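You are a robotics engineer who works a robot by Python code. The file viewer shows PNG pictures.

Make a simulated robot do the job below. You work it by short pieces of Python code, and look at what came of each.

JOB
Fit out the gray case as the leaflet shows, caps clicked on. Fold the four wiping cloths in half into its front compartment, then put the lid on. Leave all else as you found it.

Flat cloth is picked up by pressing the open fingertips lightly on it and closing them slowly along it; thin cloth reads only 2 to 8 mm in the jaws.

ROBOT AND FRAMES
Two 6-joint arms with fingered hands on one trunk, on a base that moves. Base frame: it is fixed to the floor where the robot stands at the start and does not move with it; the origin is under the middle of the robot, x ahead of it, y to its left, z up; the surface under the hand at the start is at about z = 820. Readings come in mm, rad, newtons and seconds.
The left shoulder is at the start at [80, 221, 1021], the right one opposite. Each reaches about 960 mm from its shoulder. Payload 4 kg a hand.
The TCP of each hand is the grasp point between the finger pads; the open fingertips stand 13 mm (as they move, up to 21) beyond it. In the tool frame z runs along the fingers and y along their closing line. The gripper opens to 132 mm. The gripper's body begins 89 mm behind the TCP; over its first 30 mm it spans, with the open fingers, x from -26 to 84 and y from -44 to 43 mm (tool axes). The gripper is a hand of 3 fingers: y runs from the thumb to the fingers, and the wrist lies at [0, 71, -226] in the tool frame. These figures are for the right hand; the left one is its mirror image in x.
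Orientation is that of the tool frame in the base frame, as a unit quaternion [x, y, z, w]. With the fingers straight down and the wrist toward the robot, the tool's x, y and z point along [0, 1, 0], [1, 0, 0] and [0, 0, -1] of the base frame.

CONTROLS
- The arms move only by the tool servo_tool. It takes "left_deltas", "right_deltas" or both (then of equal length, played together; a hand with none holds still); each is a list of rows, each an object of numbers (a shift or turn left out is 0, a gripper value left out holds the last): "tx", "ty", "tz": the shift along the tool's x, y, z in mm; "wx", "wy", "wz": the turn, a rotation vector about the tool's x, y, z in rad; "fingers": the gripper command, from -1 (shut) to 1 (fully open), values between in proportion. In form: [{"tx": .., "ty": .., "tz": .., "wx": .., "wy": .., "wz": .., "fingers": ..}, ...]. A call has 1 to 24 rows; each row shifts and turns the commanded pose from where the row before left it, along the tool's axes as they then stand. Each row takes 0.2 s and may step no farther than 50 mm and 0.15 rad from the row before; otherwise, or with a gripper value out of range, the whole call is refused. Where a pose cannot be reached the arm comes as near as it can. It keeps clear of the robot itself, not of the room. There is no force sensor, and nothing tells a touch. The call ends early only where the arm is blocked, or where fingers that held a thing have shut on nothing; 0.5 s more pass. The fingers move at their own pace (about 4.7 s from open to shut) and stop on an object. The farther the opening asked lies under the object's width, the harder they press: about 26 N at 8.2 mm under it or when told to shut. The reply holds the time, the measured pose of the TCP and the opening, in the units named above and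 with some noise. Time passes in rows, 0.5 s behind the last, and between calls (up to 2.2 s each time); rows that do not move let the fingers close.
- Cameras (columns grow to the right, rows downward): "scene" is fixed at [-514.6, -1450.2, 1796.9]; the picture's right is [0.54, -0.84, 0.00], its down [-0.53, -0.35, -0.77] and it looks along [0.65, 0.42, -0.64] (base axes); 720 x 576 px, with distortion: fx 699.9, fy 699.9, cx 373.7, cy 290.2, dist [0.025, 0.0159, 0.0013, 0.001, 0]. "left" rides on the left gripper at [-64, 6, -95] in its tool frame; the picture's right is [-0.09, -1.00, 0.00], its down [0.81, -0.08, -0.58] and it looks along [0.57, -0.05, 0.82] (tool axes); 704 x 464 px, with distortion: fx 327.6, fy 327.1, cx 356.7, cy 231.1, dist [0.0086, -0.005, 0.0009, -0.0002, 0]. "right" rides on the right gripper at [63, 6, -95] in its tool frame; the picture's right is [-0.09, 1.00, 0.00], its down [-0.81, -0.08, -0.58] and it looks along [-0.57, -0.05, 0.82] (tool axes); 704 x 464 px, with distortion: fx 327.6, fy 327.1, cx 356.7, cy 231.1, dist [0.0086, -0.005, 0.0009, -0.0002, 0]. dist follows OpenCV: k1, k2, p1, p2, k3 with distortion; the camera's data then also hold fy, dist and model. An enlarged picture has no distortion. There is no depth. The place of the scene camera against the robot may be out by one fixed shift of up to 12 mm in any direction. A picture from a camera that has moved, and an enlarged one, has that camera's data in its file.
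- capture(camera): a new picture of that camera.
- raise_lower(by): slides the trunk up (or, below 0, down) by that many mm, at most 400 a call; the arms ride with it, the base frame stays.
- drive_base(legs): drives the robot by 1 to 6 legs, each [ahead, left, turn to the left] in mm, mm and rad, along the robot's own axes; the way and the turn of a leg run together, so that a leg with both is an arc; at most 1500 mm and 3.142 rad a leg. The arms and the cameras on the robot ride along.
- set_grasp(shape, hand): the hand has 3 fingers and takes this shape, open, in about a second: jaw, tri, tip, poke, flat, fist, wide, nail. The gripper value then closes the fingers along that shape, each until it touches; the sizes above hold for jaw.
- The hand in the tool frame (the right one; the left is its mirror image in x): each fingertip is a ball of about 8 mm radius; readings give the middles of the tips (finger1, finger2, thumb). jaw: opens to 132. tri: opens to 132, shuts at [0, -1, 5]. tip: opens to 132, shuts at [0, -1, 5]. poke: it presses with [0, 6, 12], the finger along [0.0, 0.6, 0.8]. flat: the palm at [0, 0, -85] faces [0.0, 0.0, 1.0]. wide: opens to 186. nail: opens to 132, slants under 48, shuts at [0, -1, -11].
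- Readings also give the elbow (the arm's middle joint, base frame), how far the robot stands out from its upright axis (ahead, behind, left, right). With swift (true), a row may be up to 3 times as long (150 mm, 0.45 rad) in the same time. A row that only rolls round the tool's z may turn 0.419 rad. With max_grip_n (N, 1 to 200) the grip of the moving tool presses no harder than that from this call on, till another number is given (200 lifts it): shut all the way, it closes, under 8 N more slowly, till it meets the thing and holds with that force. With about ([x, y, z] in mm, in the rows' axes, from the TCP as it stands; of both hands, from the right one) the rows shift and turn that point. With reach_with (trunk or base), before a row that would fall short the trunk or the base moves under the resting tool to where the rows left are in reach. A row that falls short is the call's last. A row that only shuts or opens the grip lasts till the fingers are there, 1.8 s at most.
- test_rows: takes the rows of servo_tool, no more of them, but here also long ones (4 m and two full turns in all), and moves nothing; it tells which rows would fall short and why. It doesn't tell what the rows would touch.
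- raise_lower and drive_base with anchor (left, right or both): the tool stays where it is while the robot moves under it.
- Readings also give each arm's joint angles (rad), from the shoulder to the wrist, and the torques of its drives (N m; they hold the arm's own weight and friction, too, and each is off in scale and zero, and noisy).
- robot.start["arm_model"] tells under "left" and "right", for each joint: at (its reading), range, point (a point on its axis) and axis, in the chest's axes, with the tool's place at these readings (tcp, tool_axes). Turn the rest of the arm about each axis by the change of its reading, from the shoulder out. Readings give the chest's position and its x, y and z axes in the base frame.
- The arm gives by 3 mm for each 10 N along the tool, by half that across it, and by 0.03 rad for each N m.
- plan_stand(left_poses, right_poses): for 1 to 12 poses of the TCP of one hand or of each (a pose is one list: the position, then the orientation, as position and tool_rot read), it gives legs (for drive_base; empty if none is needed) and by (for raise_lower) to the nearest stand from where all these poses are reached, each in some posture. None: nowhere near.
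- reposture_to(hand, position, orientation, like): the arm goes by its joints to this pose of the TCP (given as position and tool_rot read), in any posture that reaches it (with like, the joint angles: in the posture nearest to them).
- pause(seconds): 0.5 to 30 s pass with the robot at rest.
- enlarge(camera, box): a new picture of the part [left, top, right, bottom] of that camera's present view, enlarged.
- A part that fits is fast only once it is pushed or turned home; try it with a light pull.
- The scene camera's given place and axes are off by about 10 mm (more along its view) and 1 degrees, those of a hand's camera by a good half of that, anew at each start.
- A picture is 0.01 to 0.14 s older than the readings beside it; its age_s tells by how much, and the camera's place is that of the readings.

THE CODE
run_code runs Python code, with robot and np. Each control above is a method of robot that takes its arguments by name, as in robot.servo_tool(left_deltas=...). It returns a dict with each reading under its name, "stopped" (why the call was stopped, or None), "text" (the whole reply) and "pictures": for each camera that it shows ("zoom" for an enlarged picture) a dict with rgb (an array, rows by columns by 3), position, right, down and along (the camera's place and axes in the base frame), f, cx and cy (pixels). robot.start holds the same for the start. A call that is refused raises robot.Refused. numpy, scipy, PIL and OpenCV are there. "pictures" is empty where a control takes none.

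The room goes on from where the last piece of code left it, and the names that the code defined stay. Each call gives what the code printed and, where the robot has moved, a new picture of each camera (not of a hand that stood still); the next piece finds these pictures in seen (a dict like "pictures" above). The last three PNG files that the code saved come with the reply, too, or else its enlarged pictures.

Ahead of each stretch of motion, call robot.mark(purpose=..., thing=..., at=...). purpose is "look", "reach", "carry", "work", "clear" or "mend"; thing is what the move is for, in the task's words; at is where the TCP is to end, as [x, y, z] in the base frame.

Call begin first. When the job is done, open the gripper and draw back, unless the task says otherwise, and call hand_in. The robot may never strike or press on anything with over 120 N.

Request:
begin()

```text
The code runs in /workdir/runs/start0.
time: 0.0
left_position: [589.3, 90.4, 431.6]
left_tool_rot: [0.685, 0.685, 0.127, 0.214]
left_finger_gap: 131.9
left_shape: jaw
left_fingertips: [[-12.5, 73.8, 5.4], [11.3, 74.6, 4.9], [0.3, -74.3, 3.8]]
left_joint angles: [-0.215, 0.257, 0.0, 1.412, 0.159, -1.848, 0.202]
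left_joint torques: [-0.24, 14.92, -0.2, 8.81, -0.03, -0.12, -0.2]
left_elbow: [209.0, 193.0, 668.0]
right_position: [227.2, -347.0, 1064.6]
right_tool_rot: [0.706, 0.708, -0.001, -0.001]
right_finger_gap: 131.9
right_shape: jaw
right_fingertips: [[12.0, 74.3, 5.2], [-12.8, 74.1, 5.4], [-0.1, -75.6, 4.3]]
right_joint angles: [0.525, 1.335, 0.0, 2.288, 0.367, 2.007, -0.26]
right_joint torques: [-0.53, 17.77, 1.28, -3.16, 0.29, -0.52, -0.01]
right_elbow: [403.0, -408.0, 971.0]
trunk travel left (down, up): [-274.0, 566.0]
robot x, y, heading: [-1.4, 1.0, -0.001]
stands out: [670.0, 290.0, 300.0, 480.0]
chest position: [2.6, -1.0, 1021.2]
chest axes: [[1.0, 0.0, -0.0026], [0.0, 1.0, 0.0009], [0.0026, -0.0009, 1.0]]
at 0 s; pictures: scene, right, left
```

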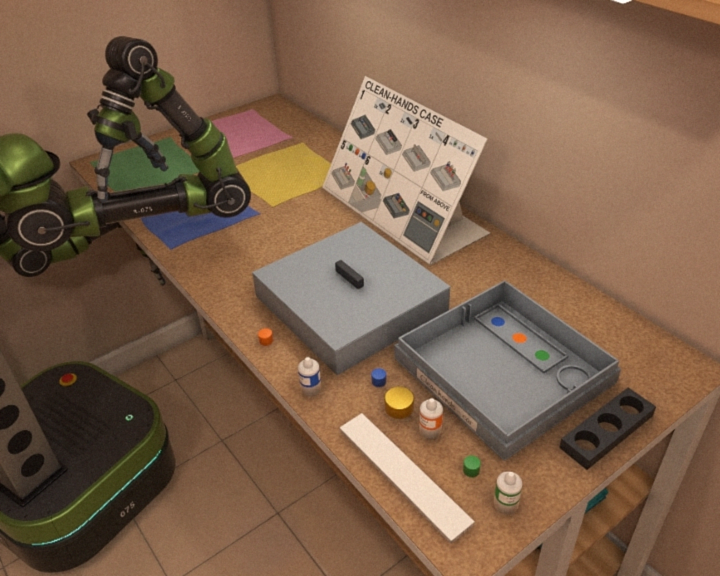

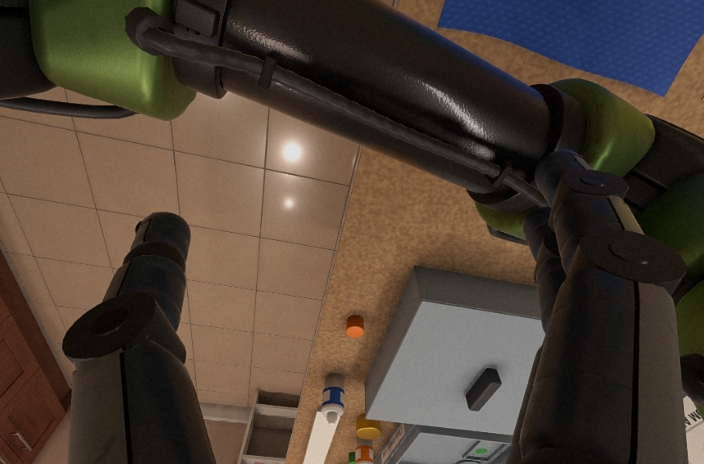

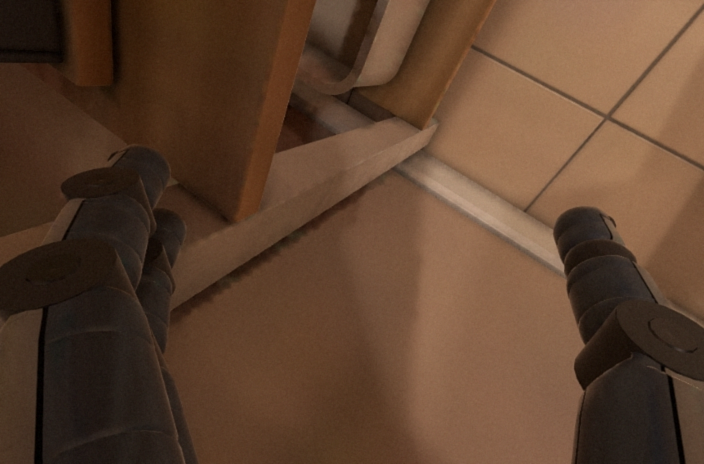

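```python
from PIL import Image
import json
print(robot.start.keys())
print(json.dumps(robot.start['arm_model']))
def save(p,name):
    Image.fromarray(np.asarray(p['rgb']).astype(np.uint8)).save(name)
r=robot.enlarge(camera='scene',box=[315,70,495,270]); save(r['pictures']['zoom'],'a.png')
print(r['text']); print({k:v for k,v in r['pictures']['zoom'].items() if k!='rgb'}, r['pictures']['zoom']['rgb'].shape)
r=robot.enlarge(camera='scene',box=[380,270,670,490]); save(r['pictures']['zoom'],'b.png')
r=robot.enlarge(camera='scene',box=[240,310,560,560]); save(r['pictures']['zoom'],'c.png')
```

```text
dict_keys(['stopped', 'text', 'time', 'left_position', 'left_tool_rot', 'left_finger_gap', 'left_shape', 'left_fingertips', 'left_joint angles', 'left_joint torques', 'left_elbow', 'right_position', 'right_tool_rot', 'right_finger_gap', 'right_shape', 'right_fingertips', 'right_joint angles', 'right_joint torques', 'right_elbow', 'trunk travel left (down, up)', 'robot x, y, heading', 'stands out', 'chest position', 'chest axes', 'pictures', 'arm_model'])
{"left": {"at": [-0.21415, 0.25604, 0.0, 1.41232, 0.159, -1.84795, 0.20176], "range": [[-1.8675, 1.8675], [-1.15192, 2.16421], [0.0, 0.0], [0.03491, 2.56563], [-2.86234, 2.86234], [-2.00713, 2.00713], [-3.00197, 3.00197]], "point": [[77.1, 221.9, 103.7], [77.4, 221.8, 0.1], [105.5, 215.6, -108.6], [206.9, 193.5, -352.7], [317.1, 169.5, -379.5], [543.2, 120.4, -356.2], [528.8, 112.6, -424.2]], "axis": [[-0.0026, 0.0009, 1.0], [-0.2124, -0.9772, 0.0004], [0.0, 0.0, 0.0], [-0.2124, -0.9772, 0.0004], [-0.9723, 0.2113, -0.1001], [-0.2252, -0.9614, 0.1579], [0.2056, 0.1115, 0.9723]], "slides": [false, false, false, false, false, false, false], "tcp": [587.2, 91.2, -586.6], "tool_axes": [[0.0297, 0.9923, -0.1201], [0.8815, 0.0306, 0.4712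], [0.4713, -0.1199, -0.8738]]}, "right": {"at": [0.52604, 1.335, 0.0, 2.28865, 0.366, 2.00695, -0.25988], "range": [[-1.8675, 1.8675], [-1.15192, 2.16421], [0.0, 0.0], [0.03491, 2.56563], [-2.86234, 2.86234], [-2.00713, 2.00713], [-3.00197, 3.00197]], "point": [[77.1, -219.8, 104.2], [77.4, -219.9, 0.5], [172.0, -274.8, -25.4], [400.5, -407.4, -49.2], [385.4, -398.8, 65.4], [291.6, -344.4, 271.1], [246.8, -344.6, 217.4]], "axis": [[0.0026, -0.0009, -1.0], [-0.5022, -0.8648, -0.0005], [0.0, 0.0, 0.0], [-0.5022, -0.8648, -0.0005], [-0.4031, 0.2336, 0.8848], [-0.1951, -0.9666, 0.1663], [-0.6401, -0.003, -0.7683]], "slides": [false, false, false, false, false, false, false], "tcp": [221.7, -345.0, 45.3], "tool_axes": [[-0.0025, 1.0, -0.0018], [1.0, 0.0025, 0.0035], [0.0035, -0.0018, -1.0]]}}
2.90 times; it has an f, cx and cy of its own
{'position': array([ -514.6, -1450.2,  1796.9]), 'right': array([ 0.5447, -0.8386,  0.    ]), 'down': array([-0.5347, -0.3473, -0.7704]), 'along': array([ 0.6461,  0.4196, -0.6375]), 'f': 2028.0, 'cx': 269.4, 'cy': 637.1, 'age_s': 0.032} (579, 720, 3)
at 0 s; pictures: a.png, b.png, c.png
```

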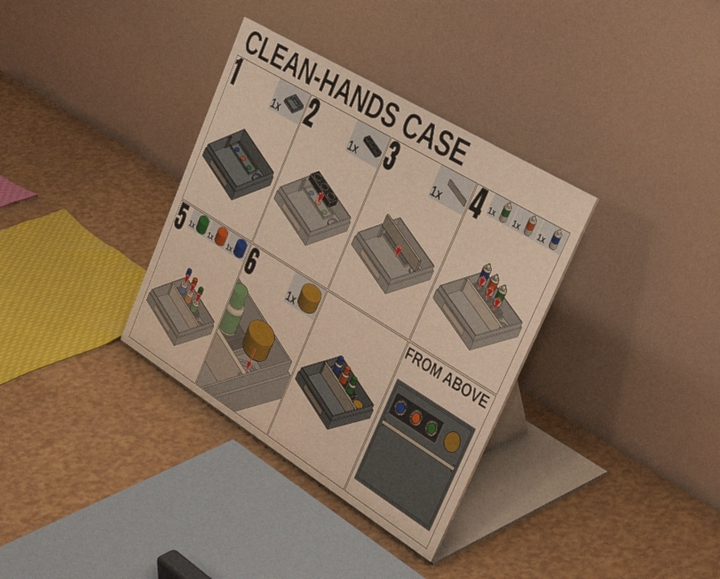

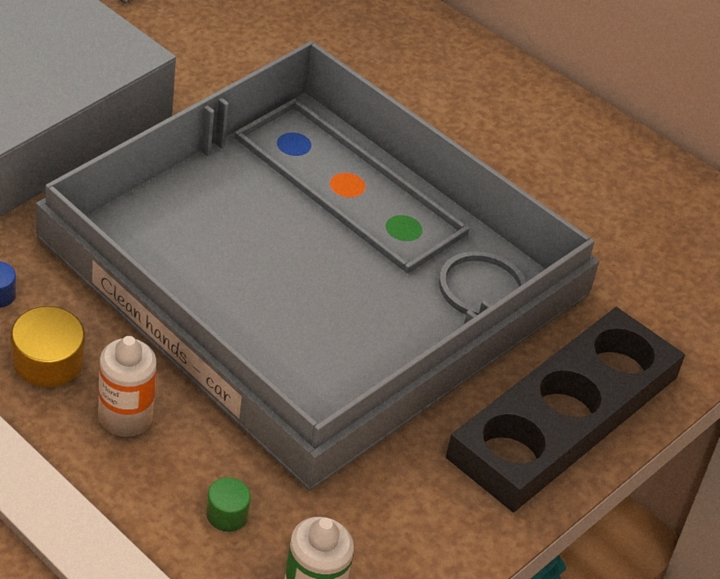

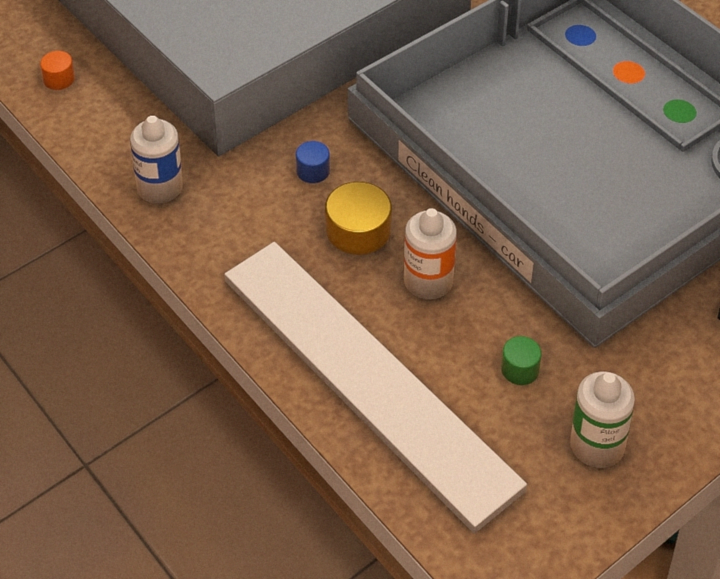

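```python
r=robot.enlarge(camera='scene',box=[335,80,425,175]); save(r['pictures']['zoom'],'a.png')
r=robot.enlarge(camera='scene',box=[395,115,490,205]); save(r['pictures']['zoom'],'b.png')
r=robot.enlarge(camera='scene',box=[320,135,410,225]); save(r['pictures']['zoom'],'c.png')
```

```text
at 0 s; pictures: a.png, b.png, c.png
```

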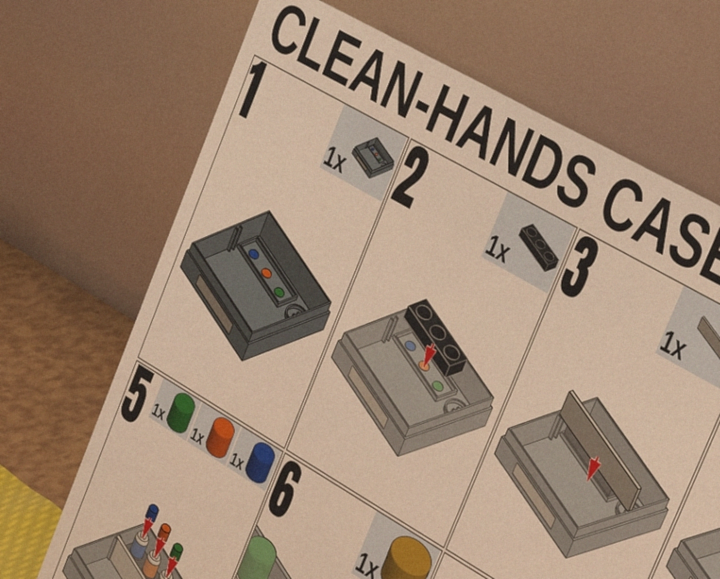

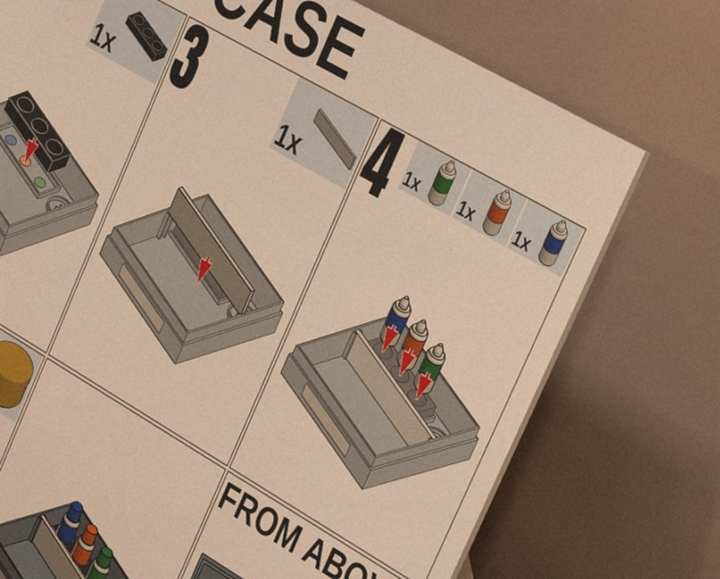

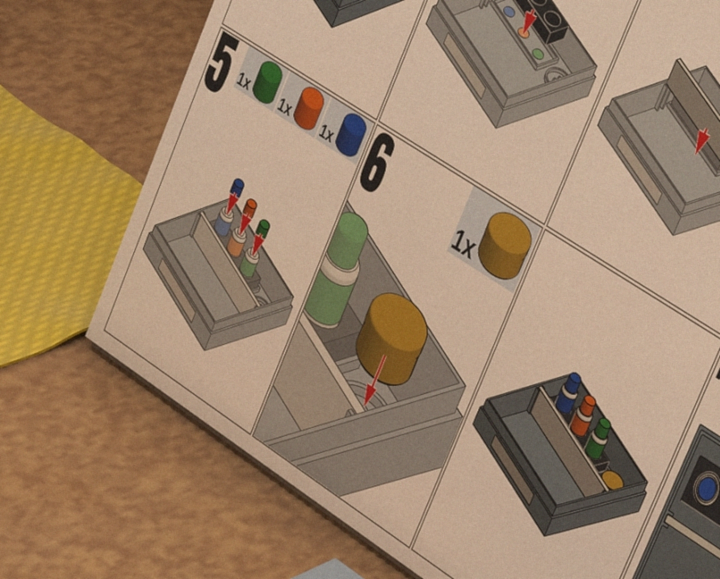

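```python
r=robot.enlarge(camera='scene',box=[375,175,465,262]); save(r['pictures']['zoom'],'a.png')
r=robot.enlarge(camera='scene',box=[60,90,350,270]); save(r['pictures']['zoom'],'b.png')
r=robot.enlarge(camera='scene',box=[240,210,460,385]); save(r['pictures']['zoom'],'c.png')
```

```text
at 0 s; pictures: a.png, b.png, c.png
```

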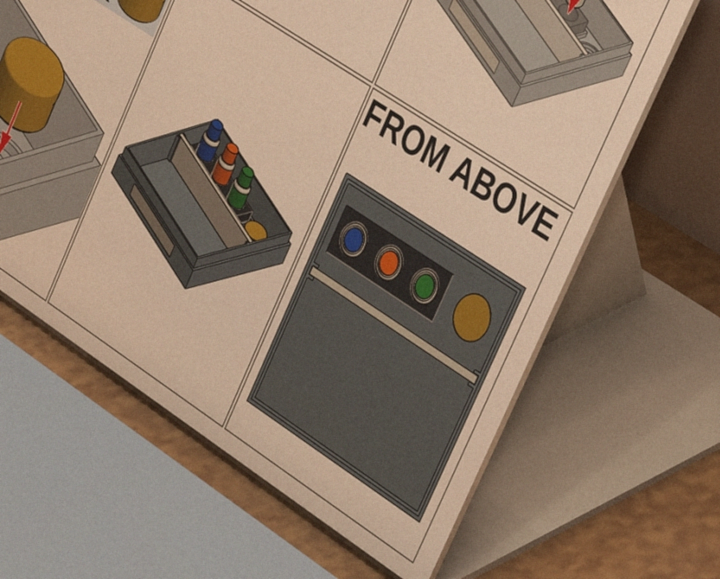

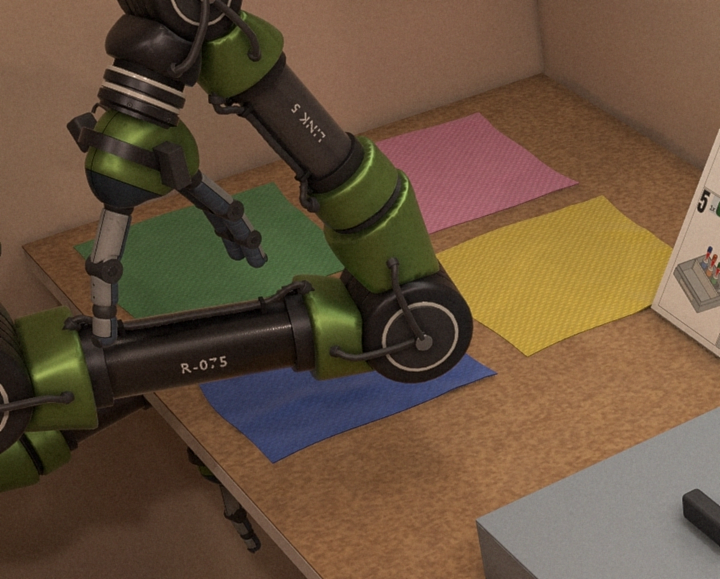

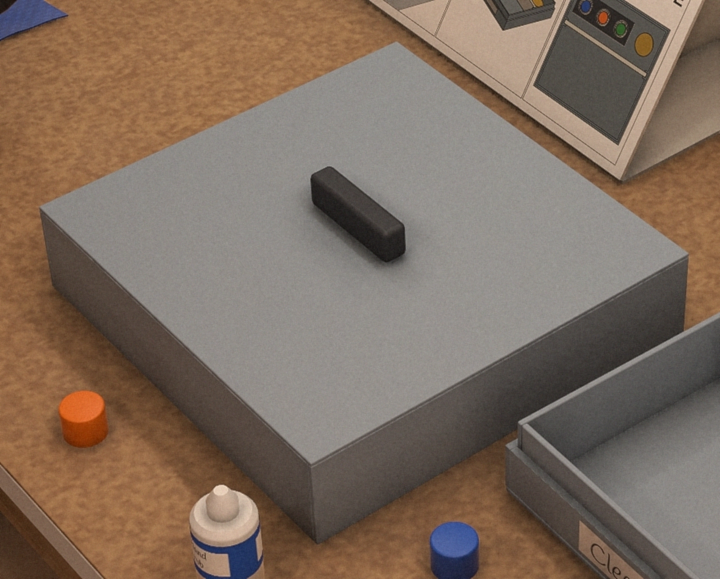

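```python
import cv2
from scipy.spatial.transform import Rotation as R
np.set_printoptions(precision=1,suppress=True,linewidth=160)
def ray(p,u,v):
    if 'dist' in p and p['dist'] is not None:
        K=np.array([[p['f'],0,p['cx']],[0,p.get('fy',p['f']),p['cy']],[0,0,1.]])
        x,y=cv2.undistortPoints(np.array([[[u,v]]],float),K,np.array(p['dist'],float))[0,0]
    else:
        x,y=(u-p['cx'])/p['f'],(v-p['cy'])/p['f']
    d=np.array(p['along'])+x*np.array(p['right'])+y*np.array(p['down'])
    return np.array(p['position'],float),d/np.linalg.norm(d)
def onz(p,u,v,z):
    o,d=ray(p,u,v); return o+d*(z-o[2])/d[2]
def proj(p,X):
    X=np.asarray(X,float)-p['position']
    c=np.array([X@p['right'],X@p['down'],X@p['along']])
    x,y=c[0]/c[2],c[1]/c[2]
    if 'dist' in p and p['dist'] is not None:
        k1,k2,p1,p2,k3=p['dist']; r2=x*x+y*y; s=1+k1*r2+k2*r2*r2+k3*r2**3
        x,y=x*s+2*p1*x*y+p2*(r2+2*x*x), y*s+p1*(r2+2*y*y)+2*p2*x*y
    return np.array([p['cx']+p['f']*x,p['cy']+p.get('fy',p['f'])*y])
def height(p,u,v,X):
    o,d=ray(p,u,v); t=((np.array(X[:2])-o[:2])@d[:2])/(d[:2]@d[:2]); return o+t*d
S=robot.start['pictures']['scene']; print({k:v for k,v in S.items() if k!='rgb'})
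R0=robot.start['pictures']['right']; L0=robot.start['pictures']['left']
ZB=robot.enlarge(camera='scene',box=[380,270,670,490])['pictures']['zoom']
ZC=robot.enlarge(camera='scene',box=[240,310,560,560])['pictures']['zoom']
ZL=robot.enlarge(camera='scene',box=[240,210,460,385])['pictures']['zoom']
ZK=robot.enlarge(camera='scene',box=[60,90,350,270])['pictures']['zoom']
ZA=robot.enlarge(camera='scene',box=[315,70,495,270])['pictures']['zoom']
T=820
for n,uv in dict(t0=(72,162),t1=(280,95),t2=(719,378),t3=(436,575),t4=(200,308)).items(): print(n,onz(S,*uv,T))
print('case')
for uv in [(312,489),(38,238),(597,285)]: print(onz(ZB,*uv,T))
c=onz(ZB,312,489,T); print(height(ZB,313,453,c),height(ZB,316,428,c))
for uv in [(316,428),(47,187),(311,44),(593,241)]: print(onz(ZB,*uv,T+58))
print('dots')
for uv in [(294,144),(348,185),(404,228),(482,287)]: print(onz(ZB,*uv,T+4))
print('holder')
c=onz(ZB,514,510,T); print(c,height(ZB,515,482,c),onz(ZB,448,462,T),onz(ZB,681,380,T))
for uv in [(515,482),(449,436),(617,309),(684,354),(514,438),(569,393),(625,350)]: print(onz(ZB,*uv,T+24))
print('divider')
for uv in [(224,274),(274,243),(526,484),(476,526)]: print(onz(ZC,*uv,T+6))
print('small')
for n,uv,top in [('ocap',(58,77),(57,62)),('bbot',(160,186),(152,120)),('bcap',(313,170),(312,153)),('tin',(358,229),(358,205)),('obot',(429,279),(431,213)),('gcap',(521,369),(521,351)),('gbot',(598,446),(608,379))]:
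    c=onz(ZC,*uv,T); print(n,c,height(ZC,*top,c))
print('lid')
c=onz(ZL,318,543,T); print(c,height(ZL,312,465,c))
for uv in [(312,465),(41,209),(397,42),(688,255)]: print(onz(ZL,*uv,T+62))
print('cloth')
for n,uvs in dict(blue=[(274,461),(496,373),(200,388)],yellow=[(527,354),(438,255),(604,196)],pink=[(479,112),(579,183)],green=[(274,183),(75,247)]).items():
    for uv in uvs: print(n,onz(ZK,*uv,T))
print('leaflet')
for uv in [(122,341),(432,563),(606,471)]: print(onz(ZA,*uv,T))
```

```text
{'position': array([ -514.6, -1450.2,  1796.9]), 'right': array([ 0.5, -0.8,  0. ]), 'down': array([-0.5, -0.3, -0.8]), 'along': array([ 0.6,  0.4, -0.6]), 'f': 699.9, 'cx': 373.7, 'cy': 290.2, 'fy': 699.9, 'dist': array([0., 0., 0., 0., 0.]), 'model': 'radial', 'age_s': 0.032}
t0 [488.  207.1 820. ]
t1 [1153.8    1.8  820. ]
t2 [  612.9 -1494.8   820. ]
t3 [  -22.5 -1239.    820. ]
t4 [ 225.1 -530.2  820. ]
case
[  218.8 -1238.8   820. ]
[ 320.8 -957.7  820. ]
[  509.9 -1341.    820. ]
[  217.8 -1235.2   857.4] [  217.4 -1234.1   883.1]
[  221.5 -1232.9   878. ]
[ 321.2 -964.2  878. ]
[  589.5 -1059.2   878. ]
[  490.9 -1331.    878. ]
dots
[  525.8 -1080.3   824. ]
[  504.6 -1138.    824. ]
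[  483.2 -1194.9   824. ]
[  456.2 -1269.    824. ]
holder
[  276.9 -1359.7   820. ] [  276.4 -1355.    847.6] [  290.5 -1307.8   820. ] [  451.  -1421.4   820. ]
[  279.4 -1354.7   844. ]
[  291.8 -1303.7   844. ]
[  469.1 -1363.5   844. ]
[  452.4 -1417.    844. ]
[  314.3 -1341.4   844. ]
[  373.  -1359.9   844. ]
[  433.2 -1380.6   844. ]
divider
[ 119.  -966.9  826. ]
[ 166.2 -982.2  826. ]
[   82.1 -1247.9   826. ]
[   35.1 -1233.9   826. ]
small
ocap [ 224.8 -710.6  820. ] [ 225.4 -711.2  838.2]
bbot [ 169.7 -865.9  820. ] [ 168.5 -864.4  897.7]
bcap [ 254.1 -962.8  820. ] [ 253.6 -962.   840.5]
tin [  219.6 -1028.1   820. ] [  219.2 -1027.6   848.8]
obot [  206.2 -1101.4   820. ] [  205.2 -1099.2   896.8]
gcap [  169.8 -1200.2   820. ] [  169.1 -1198.4   841.2]
gbot [  140.8 -1275.8   820. ] [  140.1 -1273.3   897.8]
lid
[ 224.5 -887.1  820. ] [ 223.7 -886.1  883.7]
[ 225.1 -885.   882. ]
[ 321.1 -602.3  882. ]
[ 605.6 -688.4  882. ]
[ 507.2 -974.7  882. ]
cloth
blue [ 343.3 -324.   820. ]
blue [ 573.4 -402.3  820. ]
blue [ 391.4 -171.9  820. ]
yellow [ 617.9 -406.1  820. ]
yellow [ 721.6 -193.4  820. ]
yellow [ 933.  -264.4  820. ]
pink [1025.9    7.1  820. ]
pink [ 942.7 -219.5  820. ]
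green [744.7  85.4 820. ]
green [512.9 160.9 820. ]
leaflet
[ 759.2 -461.7  820. ]
[ 622.6 -865.   820. ]
[ 812.5 -924.9  820. ]
at 0 s; pictures: 013_zoom.png, 014_zoom.png, 015_zoom.png
```

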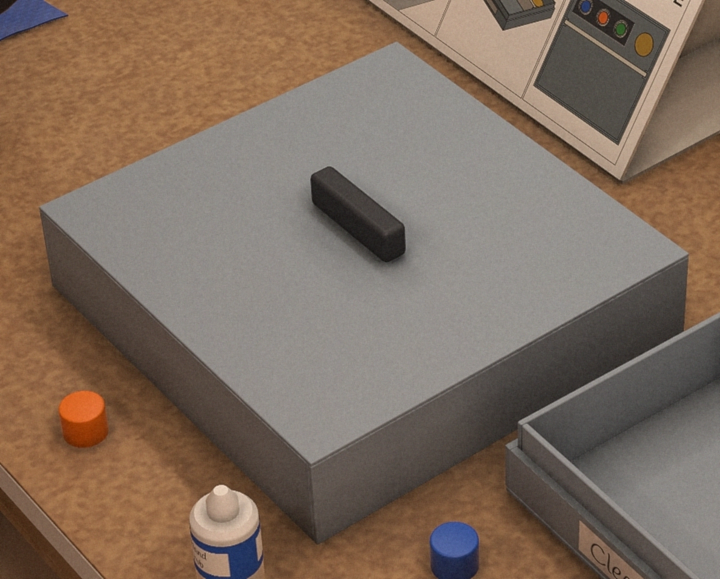

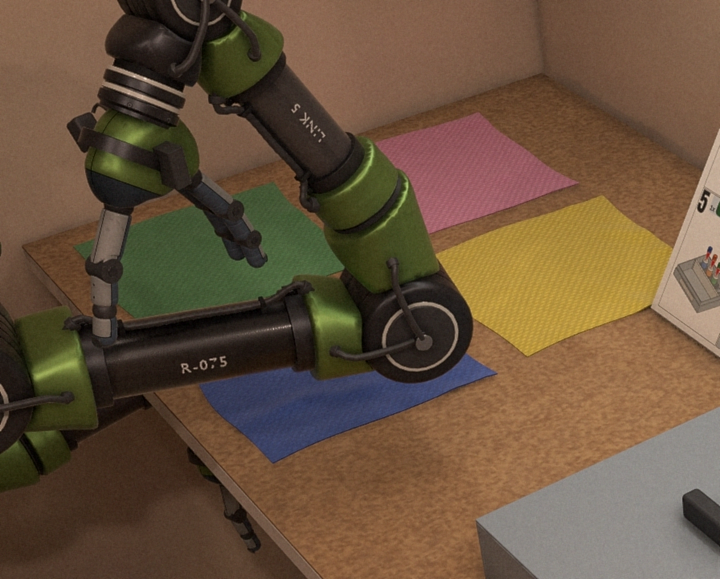

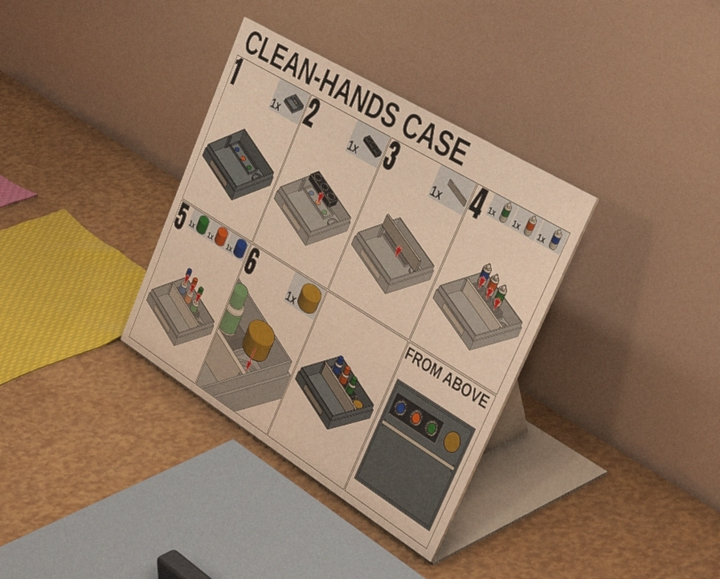

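```python
np.set_printoptions(precision=3,suppress=True,linewidth=160)
TH=-0.339
Uv=np.array([np.cos(TH),np.sin(TH),0]); Vv=np.array([-np.sin(TH),np.cos(TH),0]); Zv=np.array([0,0,1.])
RT=np.column_stack([Uv,Vv,Zv])
def tb(X): return RT.T@np.asarray(X,float)
def bt(X): return RT@np.asarray(X,float)
print('left cam',tb(L0['position']),tb(L0['along']),tb(L0['right']),tb(L0['down']))
for uv in [(438,122),(420,150),(470,47),(607,117),(524,212),(555,258),(395,165)]: print(uv,tb(onz(L0,*uv,0)).round())
print('right cam floor')
for uv in [(68,345),(0,248),(70,400),(200,402),(250,415),(298,408)]: print(uv,tb(onz(R0,*uv,0)).round())
print('scene floor')
for uv in [(203,337),(80,385),(175,470),(60,572),(160,515),(625,575)]: print(uv,tb(onz(S,*uv,0)).round(),onz(S,*uv,0).round())
for uv in [(165,440),(60,545),(130,375),(80,360),(0,530)]: print(uv,onz(S,*uv,220).round())
r=robot.enlarge(camera='scene',box=[0,230,400,576]); save(r['pictures']['zoom'],'a.png')
r=robot.enlarge(camera='scene',box=[480,380,720,576]); save(r['pictures']['zoom'],'b.png')
r=robot.enlarge(camera='right',box=[150,250,550,464]); save(r['pictures']['zoom'],'c.png')
```

```text
left cam [505.318 217.838 525.1  ] [ 0.176  0.559 -0.81 ] [-0.792 -0.408 -0.454] [-0.585  0.722  0.371]
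(438, 122) [593. 327.   0.]
(420, 150) [594. 378.   0.]
(470, 47) [609. 223.   0.]
(607, 117) [414. 216.   0.]
(524, 212) [410. 370.   0.]
(555, 258) [331. 403.   0.]
(395, 165) [618. 422.   0.]
right cam floor
(68, 345) [ -890. -2161.     0.]
(0, 248) [-1014. -1466.     0.]
(70, 400) [-1024. -2818.     0.]
(200, 402) [ -172. -2631.     0.]
(250, 415) [  170. -2730.     0.]
(298, 408) [  488. -2549.     0.]
scene floor
(203, 337) [651. 353.   0.] [732. 117.   0.]
(80, 385) [206. 394.  -0.] [326. 303.  -0.]
(175, 470) [ 312. -131.    0.] [ 250. -227.    0.]
(60, 572) [ -73. -244.    0.] [-150. -206.    0.]
(160, 515) [ 210. -248.    0.] [ 116. -304.    0.]
(625, 575) [ 1125. -1177.     0.] [  669. -1484.     0.]
(165, 440) [ 214. -280.  220.]
(60, 545) [-150. -301.  220.]
(130, 375) [333.  -6. 220.]
(80, 360) [293. 175. 220.]
(0, 530) [-202. -142.  220.]
at 0 s; pictures: a.png, b.png, c.png
```

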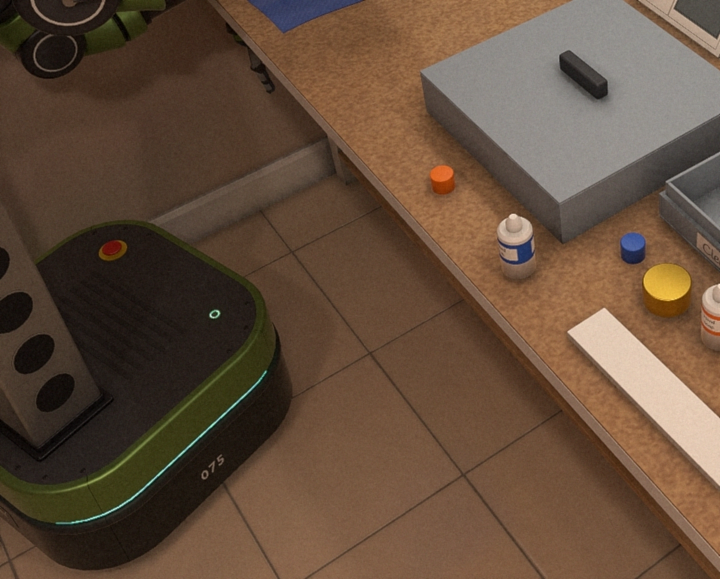

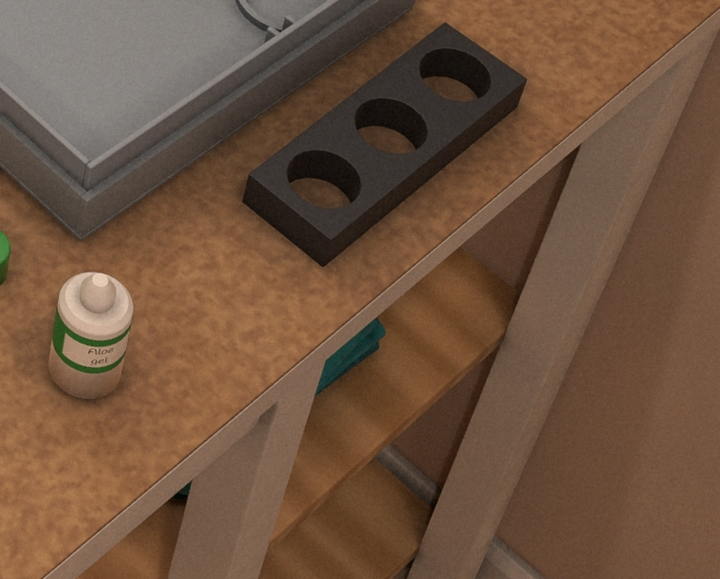

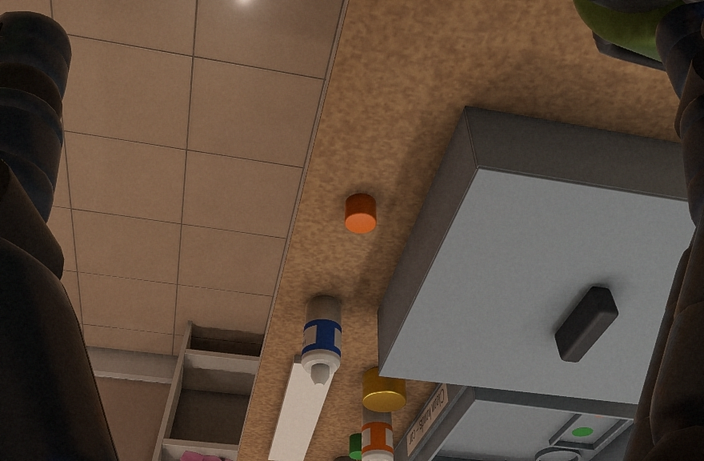

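```python
from scipy.optimize import least_squares
AM=robot.start['arm_model']
ST=dict(robot.start)
def rotv(v): return R.from_rotvec(v).as_matrix()
def fk_chest(h,q):
    m=AM[h]; Rm=np.eye(3); t=np.zeros(3); pts=[]
    for i in range(7):
        p=np.array(m['point'][i]); a=np.array(m['axis'][i])
        pts.append(Rm@p+t)
        if i==2: continue
        Ri=rotv(a/np.linalg.norm(a)*(q[i]-m['at'][i]))
        t=t+Rm@(p-Ri@p); Rm=Rm@Ri
    return Rm@np.array(m['tcp'])+t, Rm@np.array(m['tool_axes']).T, np.array(pts)
def chest_now(s=None):
    s=s or ST
    return np.array(s['chest position']),np.array(s['chest axes']).T
def chest_at(u,v,z,hd=0.):
    p=bt([u,v,z]); return p,rotv([0,0,TH+hd])
def fk(h,q,ch=None):
    c,C=ch or chest_now()
    p,Rm,pts=fk_chest(h,q); return C@p+c,C@Rm,pts@C.T+c
for h in ('left','right'):
    p,Rm,pts=fk(h,ST[h+'_joint angles']); print(h,p,ST[h+'_position'],R.from_matrix(Rm).as_quat(),ST[h+'_tool_rot'])
    print(np.array([tb(x) for x in pts]).round())
    p,Rm,pts=fk_chest(h,[0]*7); print('zero',p,Rm,pts)
IDX=[0,1,3,4,5,6]
def ik(h,p,Rm,q0,ch=None):
    rg=np.array(AM[h]['range'])[IDX]
    def f(x):
        q=np.zeros(7); q[IDX]=x
        a,B,_=fk(h,q,ch)
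        return np.r_[(a-p)/200,R.from_matrix(B@Rm.T).as_rotvec()]
    x0=np.clip(np.array(q0)[IDX],rg[:,0]+1e-4,rg[:,1]-1e-4)
    s=least_squares(f,x0,bounds=(rg[:,0],rg[:,1]))
    q=np.zeros(7); q[IDX]=s.x
    return q,np.linalg.norm(s.fun)*200
r=robot.enlarge(camera='scene',box=[0,20,300,300]); save(r['pictures']['zoom'],'a.png')
```

```text
left [588.631  90.216 433.528] [589.3, 90.4, 431.6] [0.685 0.685 0.128 0.215] [0.685, 0.685, 0.127, 0.214]
[[   2.  235. 1125.]
 [   2.  235. 1021.]
 [  30.  238.  913.]
 [ 133.  251.  668.]
 [ 245.  265.  641.]
 [ 474.  294.  664.]
 [ 463.  282.  596.]]
zero [ 170.591  220.896 -934.933] [[-0.     0.764  0.645]
 [ 1.     0.001 -0.001]
 [-0.001  0.645 -0.764]] [[  77.1    221.9    103.7  ]
 [  77.401  221.807    0.1  ]
 [  77.695  221.651 -112.344]
 [ 116.239  221.439 -374.774]
 [  78.566  221.292 -484.405]
 [  79.192  221.095 -716.944]
 [  79.35   221.021 -786.888]]
right [ 224.56  -346.066 1065.747] [227.2, -347.0, 1064.6] [ 0.706  0.709 -0.     0.   ] [0.706, 0.708, -0.001, -0.001]
[[ 149. -182. 1125.]
 [ 149. -182. 1021.]
 [ 256. -202.  995.]
 [ 516. -251.  971.]
 [ 499. -248. 1085.]
 [ 393. -228. 1291.]
 [ 351. -243. 1238.]]
zero [ 170.615 -220.703 -934.457] [[-0.     0.764  0.645]
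 [ 1.     0.001 -0.001]
 [-0.001  0.645 -0.764]] [[  77.1   -219.8    104.2  ]
 [  77.399 -219.884    0.5  ]
 [  77.757 -219.97  -111.9  ]
 [ 116.308 -220.148 -374.341]
 [  78.564 -220.336 -483.934]
 [  79.234 -220.474 -716.463]
 [  79.364 -220.541 -786.397]]
at 0 s; pictures: a.png
```

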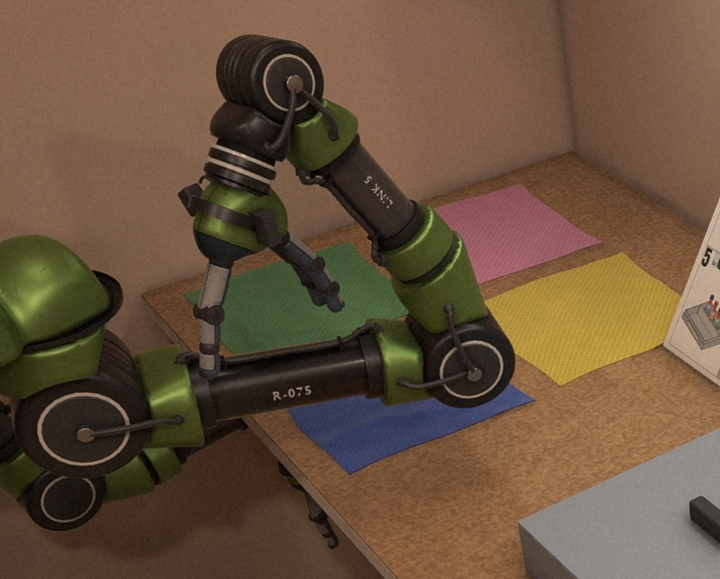

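```python
def Ry(a): return rotv([0,a,0])
def Rz(a): return rotv([0,0,a])
def Rx(a): return rotv([a,0,0])
for h in ('left','right'):
    m=AM[h]; ax=[]
    for i in IDX:
        q=np.zeros(7); q[i]=1e-3
        ax.append(R.from_matrix(fk_chest(h,q)[1]@fk_chest(h,np.zeros(7))[1].T).as_rotvec()/1e-3)
    print(h,np.array(ax).round(2).tolist())
R0T=np.array([[0,0.764,0.645],[1,0,0],[0,0.645,-0.764]]); u_,_,vt_=np.linalg.svd(R0T); R0T=u_@vt_
WR=np.array([0,71.,-226.])
print(R0T.T@(np.array([79.2,0,-716.9])-np.array([170.6,0,-934.9])))
```

```text
left [[-0.0, 0.0, 1.0], [0.0, -1.0, 0.0], [0.0, -1.0, 0.0], [-0.0, 0.0, 1.0], [0.0, -1.0, 0.0], [-0.0, 0.0, 1.0]]
right [[0.0, -0.0, -1.0], [-0.0, -1.0, 0.0], [-0.0, -1.0, 0.0], [0.0, -0.0, -1.0], [-0.0, -1.0, 0.0], [0.0, -0.0, -1.0]]
[   0.      70.79  -225.536]
at 0 s; pictures: none, as the robot has not moved
```

```python
RG=np.array(AM['left']['range'])
L1=np.hypot(38.8,374.8); A1=np.arctan2(38.8,374.8); L2=np.hypot(37.1,342.1); A2=np.arctan2(-37.1,342.1)
def wrap(a): return (a+np.pi)%(2*np.pi)-np.pi
def aik(h,p,Rm,stand,lim=True):
    """p,Rm in table frame; stand=(u,v,zchest,hd)"""
    s=1 if h=='left' else -1
    C=Rz(stand[3]); w=C.T@(np.asarray(p,float)+Rm@WR-np.array(stand[:3]))-np.array([77.4,s*221,0]); Rc=C.T@Rm
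    a=np.arctan2(w[1],w[0]); r=np.hypot(w[0],w[1]); d=np.linalg.norm(w)
    c=(d*d-L1*L1-L2*L2)/(2*L1*L2)
    if abs(c)>1: return []
    e=np.arccos(c); q4=e+A1-A2
    b=np.arctan2(r,-w[2])-np.arctan2(L2*np.sin(e),L1+L2*np.cos(e)); q2=b-A1
    M=(Rz(a)@Ry(-(q2+q4))).T@Rc@R0T.T
    out=[]
    for sg in (1,-1):
        be=sg*np.arccos(np.clip(M[2,2],-1,1))
        al=np.arctan2(sg*M[1,2],sg*M[0,2]); ga=np.arctan2(sg*M[2,1],-sg*M[2,0])
        q=np.array([s*a,q2,0,q4,s*al,-be,s*ga])
        if not lim or marg(q)>0: out.append(q)
    return out
def marg(q): return np.minimum(q-RG[:,0],RG[:,1]-q)[IDX].min()
def elbow(h,q,stand):
    s=1 if h=='left' else -1
    return np.array(stand[:3])+Rz(stand[3])@(np.array([77.4,s*221,0])+Rz(s*q[0])@Ry(-q[1])@np.array([38.8,0,-374.8]))
DOWN=np.array([[0,1,0],[1,0,0],[0,0,-1.]])
def ori(yaw,tu=0,tv=0):
    """yaw deg: direction of tool y (thumb->fingers) from +U, ccw; tu: fingers lean toward +U; tv: toward +V"""
    return Rx(np.radians(tv))@Ry(-np.radians(tu))@Rz(np.radians(yaw))@DOWN
def pose(h,s=None):
    s=s or ST
    return tb(s[h+'_position']), RT.T@R.from_quat(s[h+'_tool_rot']).as_matrix()
def stand_now(s=None):
    s=s or ST; c=tb(s['chest position']); return (c[0],c[1],c[2],s['robot x, y, heading'][2]-TH)
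for h in ('left','right'): print(aik(h,*pose(h),stand_now()),ST[h+'_joint angles'])
def yawmap(h,p,stand,tu=0):
    o=''
    for y in range(-180,180,10):
        qs=aik(h,p,ori(y,tu),stand)
        a=any(q[5]<0 and marg(q)>.04 for q in qs); b=any(q[5]>0 and marg(q)>.04 for q in qs)
        o+='B' if a and b else 'n' if a else 'p' if b else '.'
        if y%90==80: o+='|'
    qs=aik(h,p,ori(90,tu),stand,False)
    return o+(' elbow %s'%elbow(h,qs[0],stand).round() if qs else '')
for stand in [(150,-945,1300,0),(200,-945,1400,0),(220,-945,1500,0),(220,-945,1580,0)]:
    print(stand)
    for n,p in dict(holder=(805,-1158,838),frame=(855,-905,842),div=(464,-1010,835),slot=(815,-945,866),gb=(557,-1156,870),bb=(448,-760,870),oc=(448,-595,835),ring=(853,-1045,845)).items():
        print('%7s'%n,yawmap('right',p,stand),'   L',yawmap('left',p,stand))
```

```text
[array([-0.211,  0.257,  0.   ,  1.404,  0.159, -1.847,  0.199])] [-0.215, 0.257, 0.0, 1.412, 0.159, -1.848, 0.202]
[] [0.525, 1.335, 0.0, 2.288, 0.367, 2.007, -0.26]
(150, -945, 1300, 0)
 holder ..nBBBBBB|BB.......|........B|BBBBBBBnn| elbow [  468. -1133.  1012.]    L BB.......|.........|.........|.BBBn..nB|
  frame nn..nBBBB|BBB......|.........|...BBBBBB|    L nBBBBBBBB|B........|......BBB|BBBBBnn..| elbow [ 516. -775. 1063.]
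    div BBn..nBBB|BBB......|.........|.....BBBB| elbow [  236. -1157.   923.]    L BBB......|.........|.....BBBB|BBnn.nnBB| elbow [ 231. -727.  923.]
   slot nn.nnBBBB|BBBBB....|.........|BBBBBBBBB| elbow [  507. -1027.  1089.]    L nBBBBBBBB|B........|.....BBBB|BBBBBnn.n| elbow [ 486. -790. 1034.]
     gb ..nBBBBB.|.........|.........|...BBBBnn| elbow [  267. -1156.   925.]    L BBBB.....|.........|....BBBBB|BBn..nnBB| elbow [ 343. -850.  964.]
     bb BBBBnn..n|BBBBBB...|.........|........B| elbow [ 312. -983.  981.]    L .........|.........|.........|.........| elbow [ 149. -736.  932.]
     oc BBBBBn..n|nBBBBBBBB|B........|.....BBBB| elbow [ 340. -837. 1155.]    L Bnn.nnBBB|BB.......|.........|.....BBBB| elbow [ 214. -736.  924.]
   ring n.nnBBBBB|BBBBB....|.......BB|BBBBBBBBn| elbow [  524. -1075.  1087.]    L BBBBB....|.........|.........|BBBBBn..n| elbow [ 537. -848. 1125.]
(200, -945, 1400, 0)
 holder .nnBBBBBB|BBBB.....|.......BB|BBBBBBBnn| elbow [  465. -1138.  1074.]    L B........|.........|.........|.BBBn.nBB|
  frame Bn..nBBBB|BBB......|.........|...BBBBBB|    L nBBBBBBBB|B........|.....BBBB|BBBBBBn..| elbow [ 520. -770. 1116.]
    div BBBn.nBBB|BBBBB....|.........|....BBBBB| elbow [  247. -1203.  1026.]    L BBBBB....|.........|...BBBBBB|BBn..nBBB| elbow [ 240. -680. 1028.]
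   slot nn..nBBBB|BBBBBBB..|...n....B|BBBBBBBBB| elbow [  515. -1037.  1138.]    L nBBBBBBBB|BB....n..|...BBBBBB|BBBBBn..n| elbow [ 484. -782. 1090.]
     gb .nnBBBBBB|B........|.........|.BBBBBBBn| elbow [  233. -1179.  1026.]    L BBBBBB...|.........|..BBBBBBB|Bnn..nBBB| elbow [ 349. -816. 1042.]
     bb BBBBBn..n|nBBBBBBB.|.........|......BBB| elbow [  333. -1011.  1061.]    L nBBBBBBB.|.........|.........|BBBBBBBn.| elbow [ 112. -758. 1063.]
     oc BBBBBBn..|nBBBBBBBB|BB.......|.....BBBB|    L BBBn.nBBB|BBBBB....|.........|....BBBBB| elbow [ 225. -785. 1032.]
   ring n.nnBBBBB|BBBBBB...|......BBB|BBBBBBBBn| elbow [  532. -1081.  1136.]    L BBBBB....|.........|........B|BBBBBn.nn| elbow [ 550. -843. 1169.]
(220, -945, 1500, 0)
 holder .nBBBBBBB|BBBBBBn..|...nBBBBB|BBBBBBBBn| elbow [  483. -1137.  1173.]    L .........|.........|.........|.........|
  frame BB..BBBB.|.........|.........|.......BB|    L BBBBBBB..|.........|.........|BBBBBBn.n| elbow [ 559. -776. 1234.]
    div BBBn.nBBB|BBBBBBBB.|.........|..BBBBBBB| elbow [  264. -1211.  1127.]    L BBBBBBB..|.........|BBBBBBBBB|BBn.nBBBB| elbow [ 257. -672. 1129.]
   slot Bn.nnBBBB|BBBBB....|.........|BBBBBBBBB| elbow [  566. -1015.  1283.]    L BBBBBBBBB|B........|.....BBBB|BBBBBnn.n| elbow [ 497. -782. 1186.]
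     gb .nBBBBBBB|BBB......|........B|BBBBBBBBn| elbow [  230. -1187.  1130.]    L BBBBBBBBB|B......BB|BBBBBBBBB|BBn.nnBBB| elbow [ 358. -808. 1138.]
     bb BBBBBnn.n|BBBBBBBBB|BB.......|....BBBBB| elbow [  346. -1011.  1160.]    L BBBBBBBBB|B........|......BBB|BBBBBBBnn| elbow [ 121. -765. 1170.]
     oc .BBBBBn..|nBBBBB...|.........|.........|    L BBBn.nBBB|BBBBBBBB.|.........|.BBBBBBBB| elbow [ 246. -793. 1133.]
   ring n.nBBBBBB|BB.......|.........|.BBBBBBBB|    L .........|.........|.........|....Bn.nB|
(220, -945, 1580, 0)
 holder .nBBBBBBB|.........|.........|.BBBBBBBn|    L .........|.........|.........|.........|
  frame .........|.........|.........|.........|    L .........|.........|.........|.........|
    div BBBB.nBBB|BBBBBBBBB|BnnnnnnnB|BBBBBBBBB| elbow [  279. -1191.  1204.]    L BBBBBBBBB|nnnnnnnBB|BBBBBBBBB|BBn.nBBBB| elbow [ 273. -692. 1205.]
   slot BB.nBBBBB|.........|.........|......BBB|    L BBBB.....|.........|.........|.BBBBBn.B|
     gb .nBBBBBBB|BBBBBB...|.....BBBB|BBBBBBBBn| elbow [  246. -1182.  1207.]    L BBBBBB...|.........|.BBBBBBBB|BBn.nBBBB| elbow [ 371. -826. 1225.]
     bb BBBBBBn.n|BBBBBBBBB|BBBBnnnnn|nnBBBBBBB| elbow [ 357. -978. 1259.]    L BBBBBBBBB|BBBBn....|..nBBBBBB|BBBBBBBnn| elbow [ 143. -760. 1238.]
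     oc .........|.........|.........|.........|    L BBBB.BBBB|BBBBBBBBB|BnnnnnnnB|BBBBBBBBB| elbow [ 261. -772. 1208.]
   ring B.nBB....|.........|.........|.......BB|    L .........|.........|.........|.........|
at 0 s; pictures: none, as the robot has not moved
```

```python
from scipy.spatial.transform import Slerp
from scipy.ndimage import uniform_filter1d
LOG=[]
def upd(r):
    for k,v in r.items():
        if k not in ('pictures',): ST[k]=v
    LOG.append({k:v for k,v in r.items() if k!='pictures'})
    if r.get('stopped'): print('STOPPED:',r['stopped'])
    return r
def g2f(g): return float(np.clip(g/66.-1,-1,1))
def mkpath(start,wps,v=45,w=0.135,sm=1.6,n=None):
    """wps: list of (p,R[,v]); returns poses per row"""
    P=[np.array(start[0],float)]; Rs=[start[1]]; ts=[0]
    for wp in wps:
        p=np.array(wp[0],float); Rm=wp[1] if wp[1] is not None else Rs[-1]; vv=wp[2] if len(wp)>2 else v
        dt=max(np.linalg.norm(p-P[-1])/vv,R.from_matrix(Rm@Rs[-1].T).magnitude()/w,1e-3)
        P.append(p); Rs.append(Rm); ts.append(ts[-1]+dt)
    ts=np.array(ts); P=np.array(P); sl=Slerp(ts,R.from_matrix(Rs))
    N=n or int(np.ceil(ts[-1]+sm-1e-6))
    out=[]
    for k in range(1,N+1):
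        t=k*(ts[-1]+sm)/N
        tt=np.clip(t-np.linspace(0,sm,21),0,ts[-1])
        out.append((np.array([np.interp(tt,ts,P[:,i]).mean() for i in range(3)]),sl(tt).mean().as_matrix()))
    return out
def mkrows(start,path,gaps=None):
    rows=[]; p,Rm=start
    for i,(p2,R2) in enumerate(path):
        d=Rm.T@(p2-p); w=R.from_matrix(Rm.T@R2).as_rotvec()
        row=dict(tx=float(d[0]),ty=float(d[1]),tz=float(d[2]),wx=float(w[0]),wy=float(w[1]),wz=float(w[2]))
        if gaps is not None:
            g=gaps if np.isscalar(gaps) else gaps[i]
            if g is not None: row['fingers']=g2f(g)
        rows.append(row); p,Rm=p2,R2
    return rows
def chk(h,path,stand=None,q=None,verbose=True):
    stand=stand or stand_now(); q=np.array(ST[h+'_joint angles']) if q is None else q; mm=9; mj=0; els=[]
    for i,(p,Rm) in enumerate(path):
        qs=aik(h,p,Rm,stand,False)
        if not qs: print(h,'row',i,'out of reach'); return None
        qs=[q+wrap(x-q) for x in qs]
        q2=min(qs,key=lambda x:np.abs(x-q).sum()); mj=max(mj,np.abs(q2-q).max()); q=q2
        mm=min(mm,marg(q)); els.append(elbow(h,q,stand))
    if verbose: print(h,len(path),'rows; margin %.2f maxstep %.2f'%(mm,mj),'q',q.round(2),'elbow',els[-1].round(),'min elbow z %.0f'%min(e[2] for e in els))
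    return q
def show(h):
    p,Rm=pose(h); y=Rm[:,1]
    print(h,'p',p.round(1),'yaw %.2f'%np.degrees(np.arctan2(y[1],y[0])),'z',Rm[:,2].round(3),'gap',ST[h+'_finger_gap'],'q',ST[h+'_joint angles'])
def mark(purpose,thing,p): robot.mark(purpose=purpose,thing=thing,at=[float(x) for x in bt(p)])
show('left'); show('right'); print(stand_now())
for uv in [(275,410),(322,360),(580,150),(660,85)]:
    o,d=ray(r['pictures']['zoom'],*uv)
Z=robot.enlarge(camera='scene',box=[480,380,720,576])['pictures']['zoom']
def onV(p,u,v,V):
    o,d=ray(p,u,v); o=tb(o); d=tb(d); return o+d*(V-o[1])/d[1]
for uv in [(275,410),(322,360),(580,150),(660,85),(270,545),(505,330)]: print(uv,onV(Z,*uv,-1190).round())
p0,Rl=pose('left')
path=mkpath((p0,Rl),[((245,205,465),Rz(-0.35)@Ry(0.2)@Rl)],v=40)
chk('left',path)
print(robot.test_rows(left_deltas=mkrows((p0,Rl),path))['text'])
```

```text
left p [525.7 281.2 431.6] yaw 21.35 z [ 0.48   0.043 -0.876] gap 131.9 q [-0.215, 0.257, 0.0, 1.412, 0.159, -1.848, 0.202]
right p [ 329.7 -251.7 1064.6] yaw 19.59 z [-0.003 -0.001 -1.   ] gap 131.9 q [0.525, 1.335, 0.0, 2.288, 0.367, 2.007, -0.26]
(np.float64(2.784572141976672), np.float64(-0.07847283687652518), np.float64(1021.2), 0.338)
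(275, 410) [  711. -1190.   676.]
(322, 360) [  750. -1190.   693.]
(580, 150) [ 1016. -1190.   693.]
(660, 85) [ 1110. -1190.   693.]
(270, 545) [  764. -1190.   461.]
(505, 330) [ 1018. -1190.   486.]
left 9 rows; margin -0.20 maxstep 0.12 q [-0.4  -0.36  0.    2.17  0.08 -2.21  0.07] elbow [-94. 240. 657.] min elbow z 644
left hand would fall short: row 4, 5, 6, 7, 8 (row 4: joint 5 at its end (1 is at the shoulder); short by 30.0 mm and 0.052 rad; the last pose is in reach with the trunk moved by 100.0 mm; with reach_with the robot looks for a place from which the rows are in reach)
left fingertips at the last pose, as now bent (base frame): [[362.0, 76.0, 483.0], [371.0, 99.0, 482.0], [232.0, 136.0, 439.0]]
at 0 s; pictures: scene, 020_zoom.png
```

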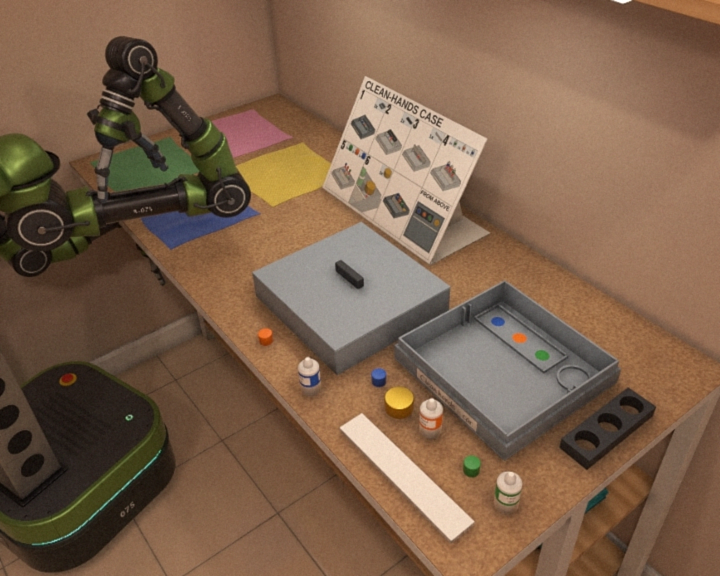

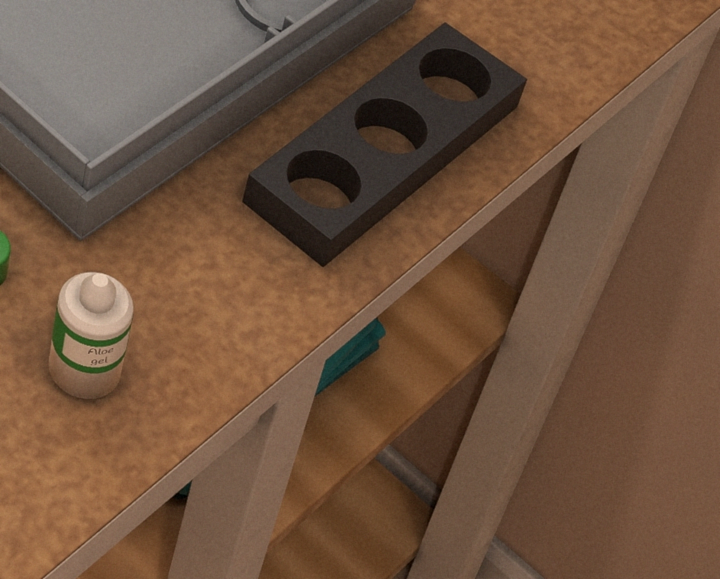

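```python
def onU(p,u,v,U):
    o,d=ray(p,u,v); o=tb(o); d=tb(d); return o+d*(U-o[0])/d[0]
Z=robot.enlarge(camera='scene',box=[520,0,720,120])['pictures']['zoom']; save(Z,'a.png')
for U in (1100,950,850): print(U,[onU(S,*uv,U).round() for uv in [(590,0),(719,26),(719,8)]])
def fkt(h,q,stand=None):
    stand=stand or stand_now()
    s=1 if h=='left' else -1
    C=Rz(stand[3]); A=C@Rz(s*q[0]); B=A@Ry(-(q[1]+q[3]))
    w=np.array(stand[:3])+C@np.array([77.4,s*221,0])+A@Ry(-q[1])@np.array([38.8,0,-374.8])+B@np.array([-37.1,0,-342.1])
    Rm=B@Rz(s*q[4])@Ry(-q[5])@Rz(s*q[6])@R0T
    return w-Rm@WR,Rm
p0,Rl=pose('left')
path=mkpath((p0,Rl),[((235,205,460),ori(-90,15))],v=30)
q=chk('left',path)
for p,Rm in path: print(p.round(),(p+Rm@WR).round())
print(robot.test_rows(left_deltas=mkrows((p0,Rl),path))['text'])
st=(0,0,1351,0.338)
print(aik('left',(420,130,1080),ori(-120,0),st), aik('right',(480,-350,1130),ori(110,0),st))
```

```text
1100 [array([1100., -740., 1392.]), array([1100., -985., 1412.]), array([1100., -977., 1436.])]
950 [array([ 950., -849., 1447.]), array([  950., -1061.,  1464.]), array([  950., -1053.,  1485.])]
850 [array([ 850., -921., 1484.]), array([  850., -1111.,  1499.]), array([  850., -1104.,  1518.])]
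left 16 rows; margin 0.02 maxstep 0.12 q [-0.86 -0.49  0.    2.19 -0.74 -1.81 -1.1 ] elbow [-122.  306.  673.] min elbow z 644
[519. 280. 432.] [471. 291. 664.]
[502. 275. 434.] [457. 282. 666.]
[481. 270. 436.] [441. 271. 669.]
[461. 264. 438.] [423. 259. 672.]
[441. 259. 440.] [406. 247. 674.]
[421. 254. 442.] [387. 235. 676.]
[401. 248. 444.] [367. 223. 677.]
[380. 243. 446.] [347. 211. 678.]
[360. 238. 448.] [325. 199. 679.]
[340. 233. 450.] [303. 187. 679.]
[320. 227. 452.] [280. 176. 680.]
[299. 222. 454.] [256. 165. 680.]
[279. 217. 456.] [232. 154. 679.]
[259. 211. 458.] [207. 145. 679.]
[241. 207. 459.] [185. 137. 678.]
[235. 205. 460.] [177. 134. 678.]
every row is in reach
left fingertips at the last pose, as now bent (base frame): [[255.0, 49.0, 453.0], [277.0, 41.0, 459.0], [315.0, 186.0, 457.0]]
[] []
at 0 s; pictures: scene, a.png
```

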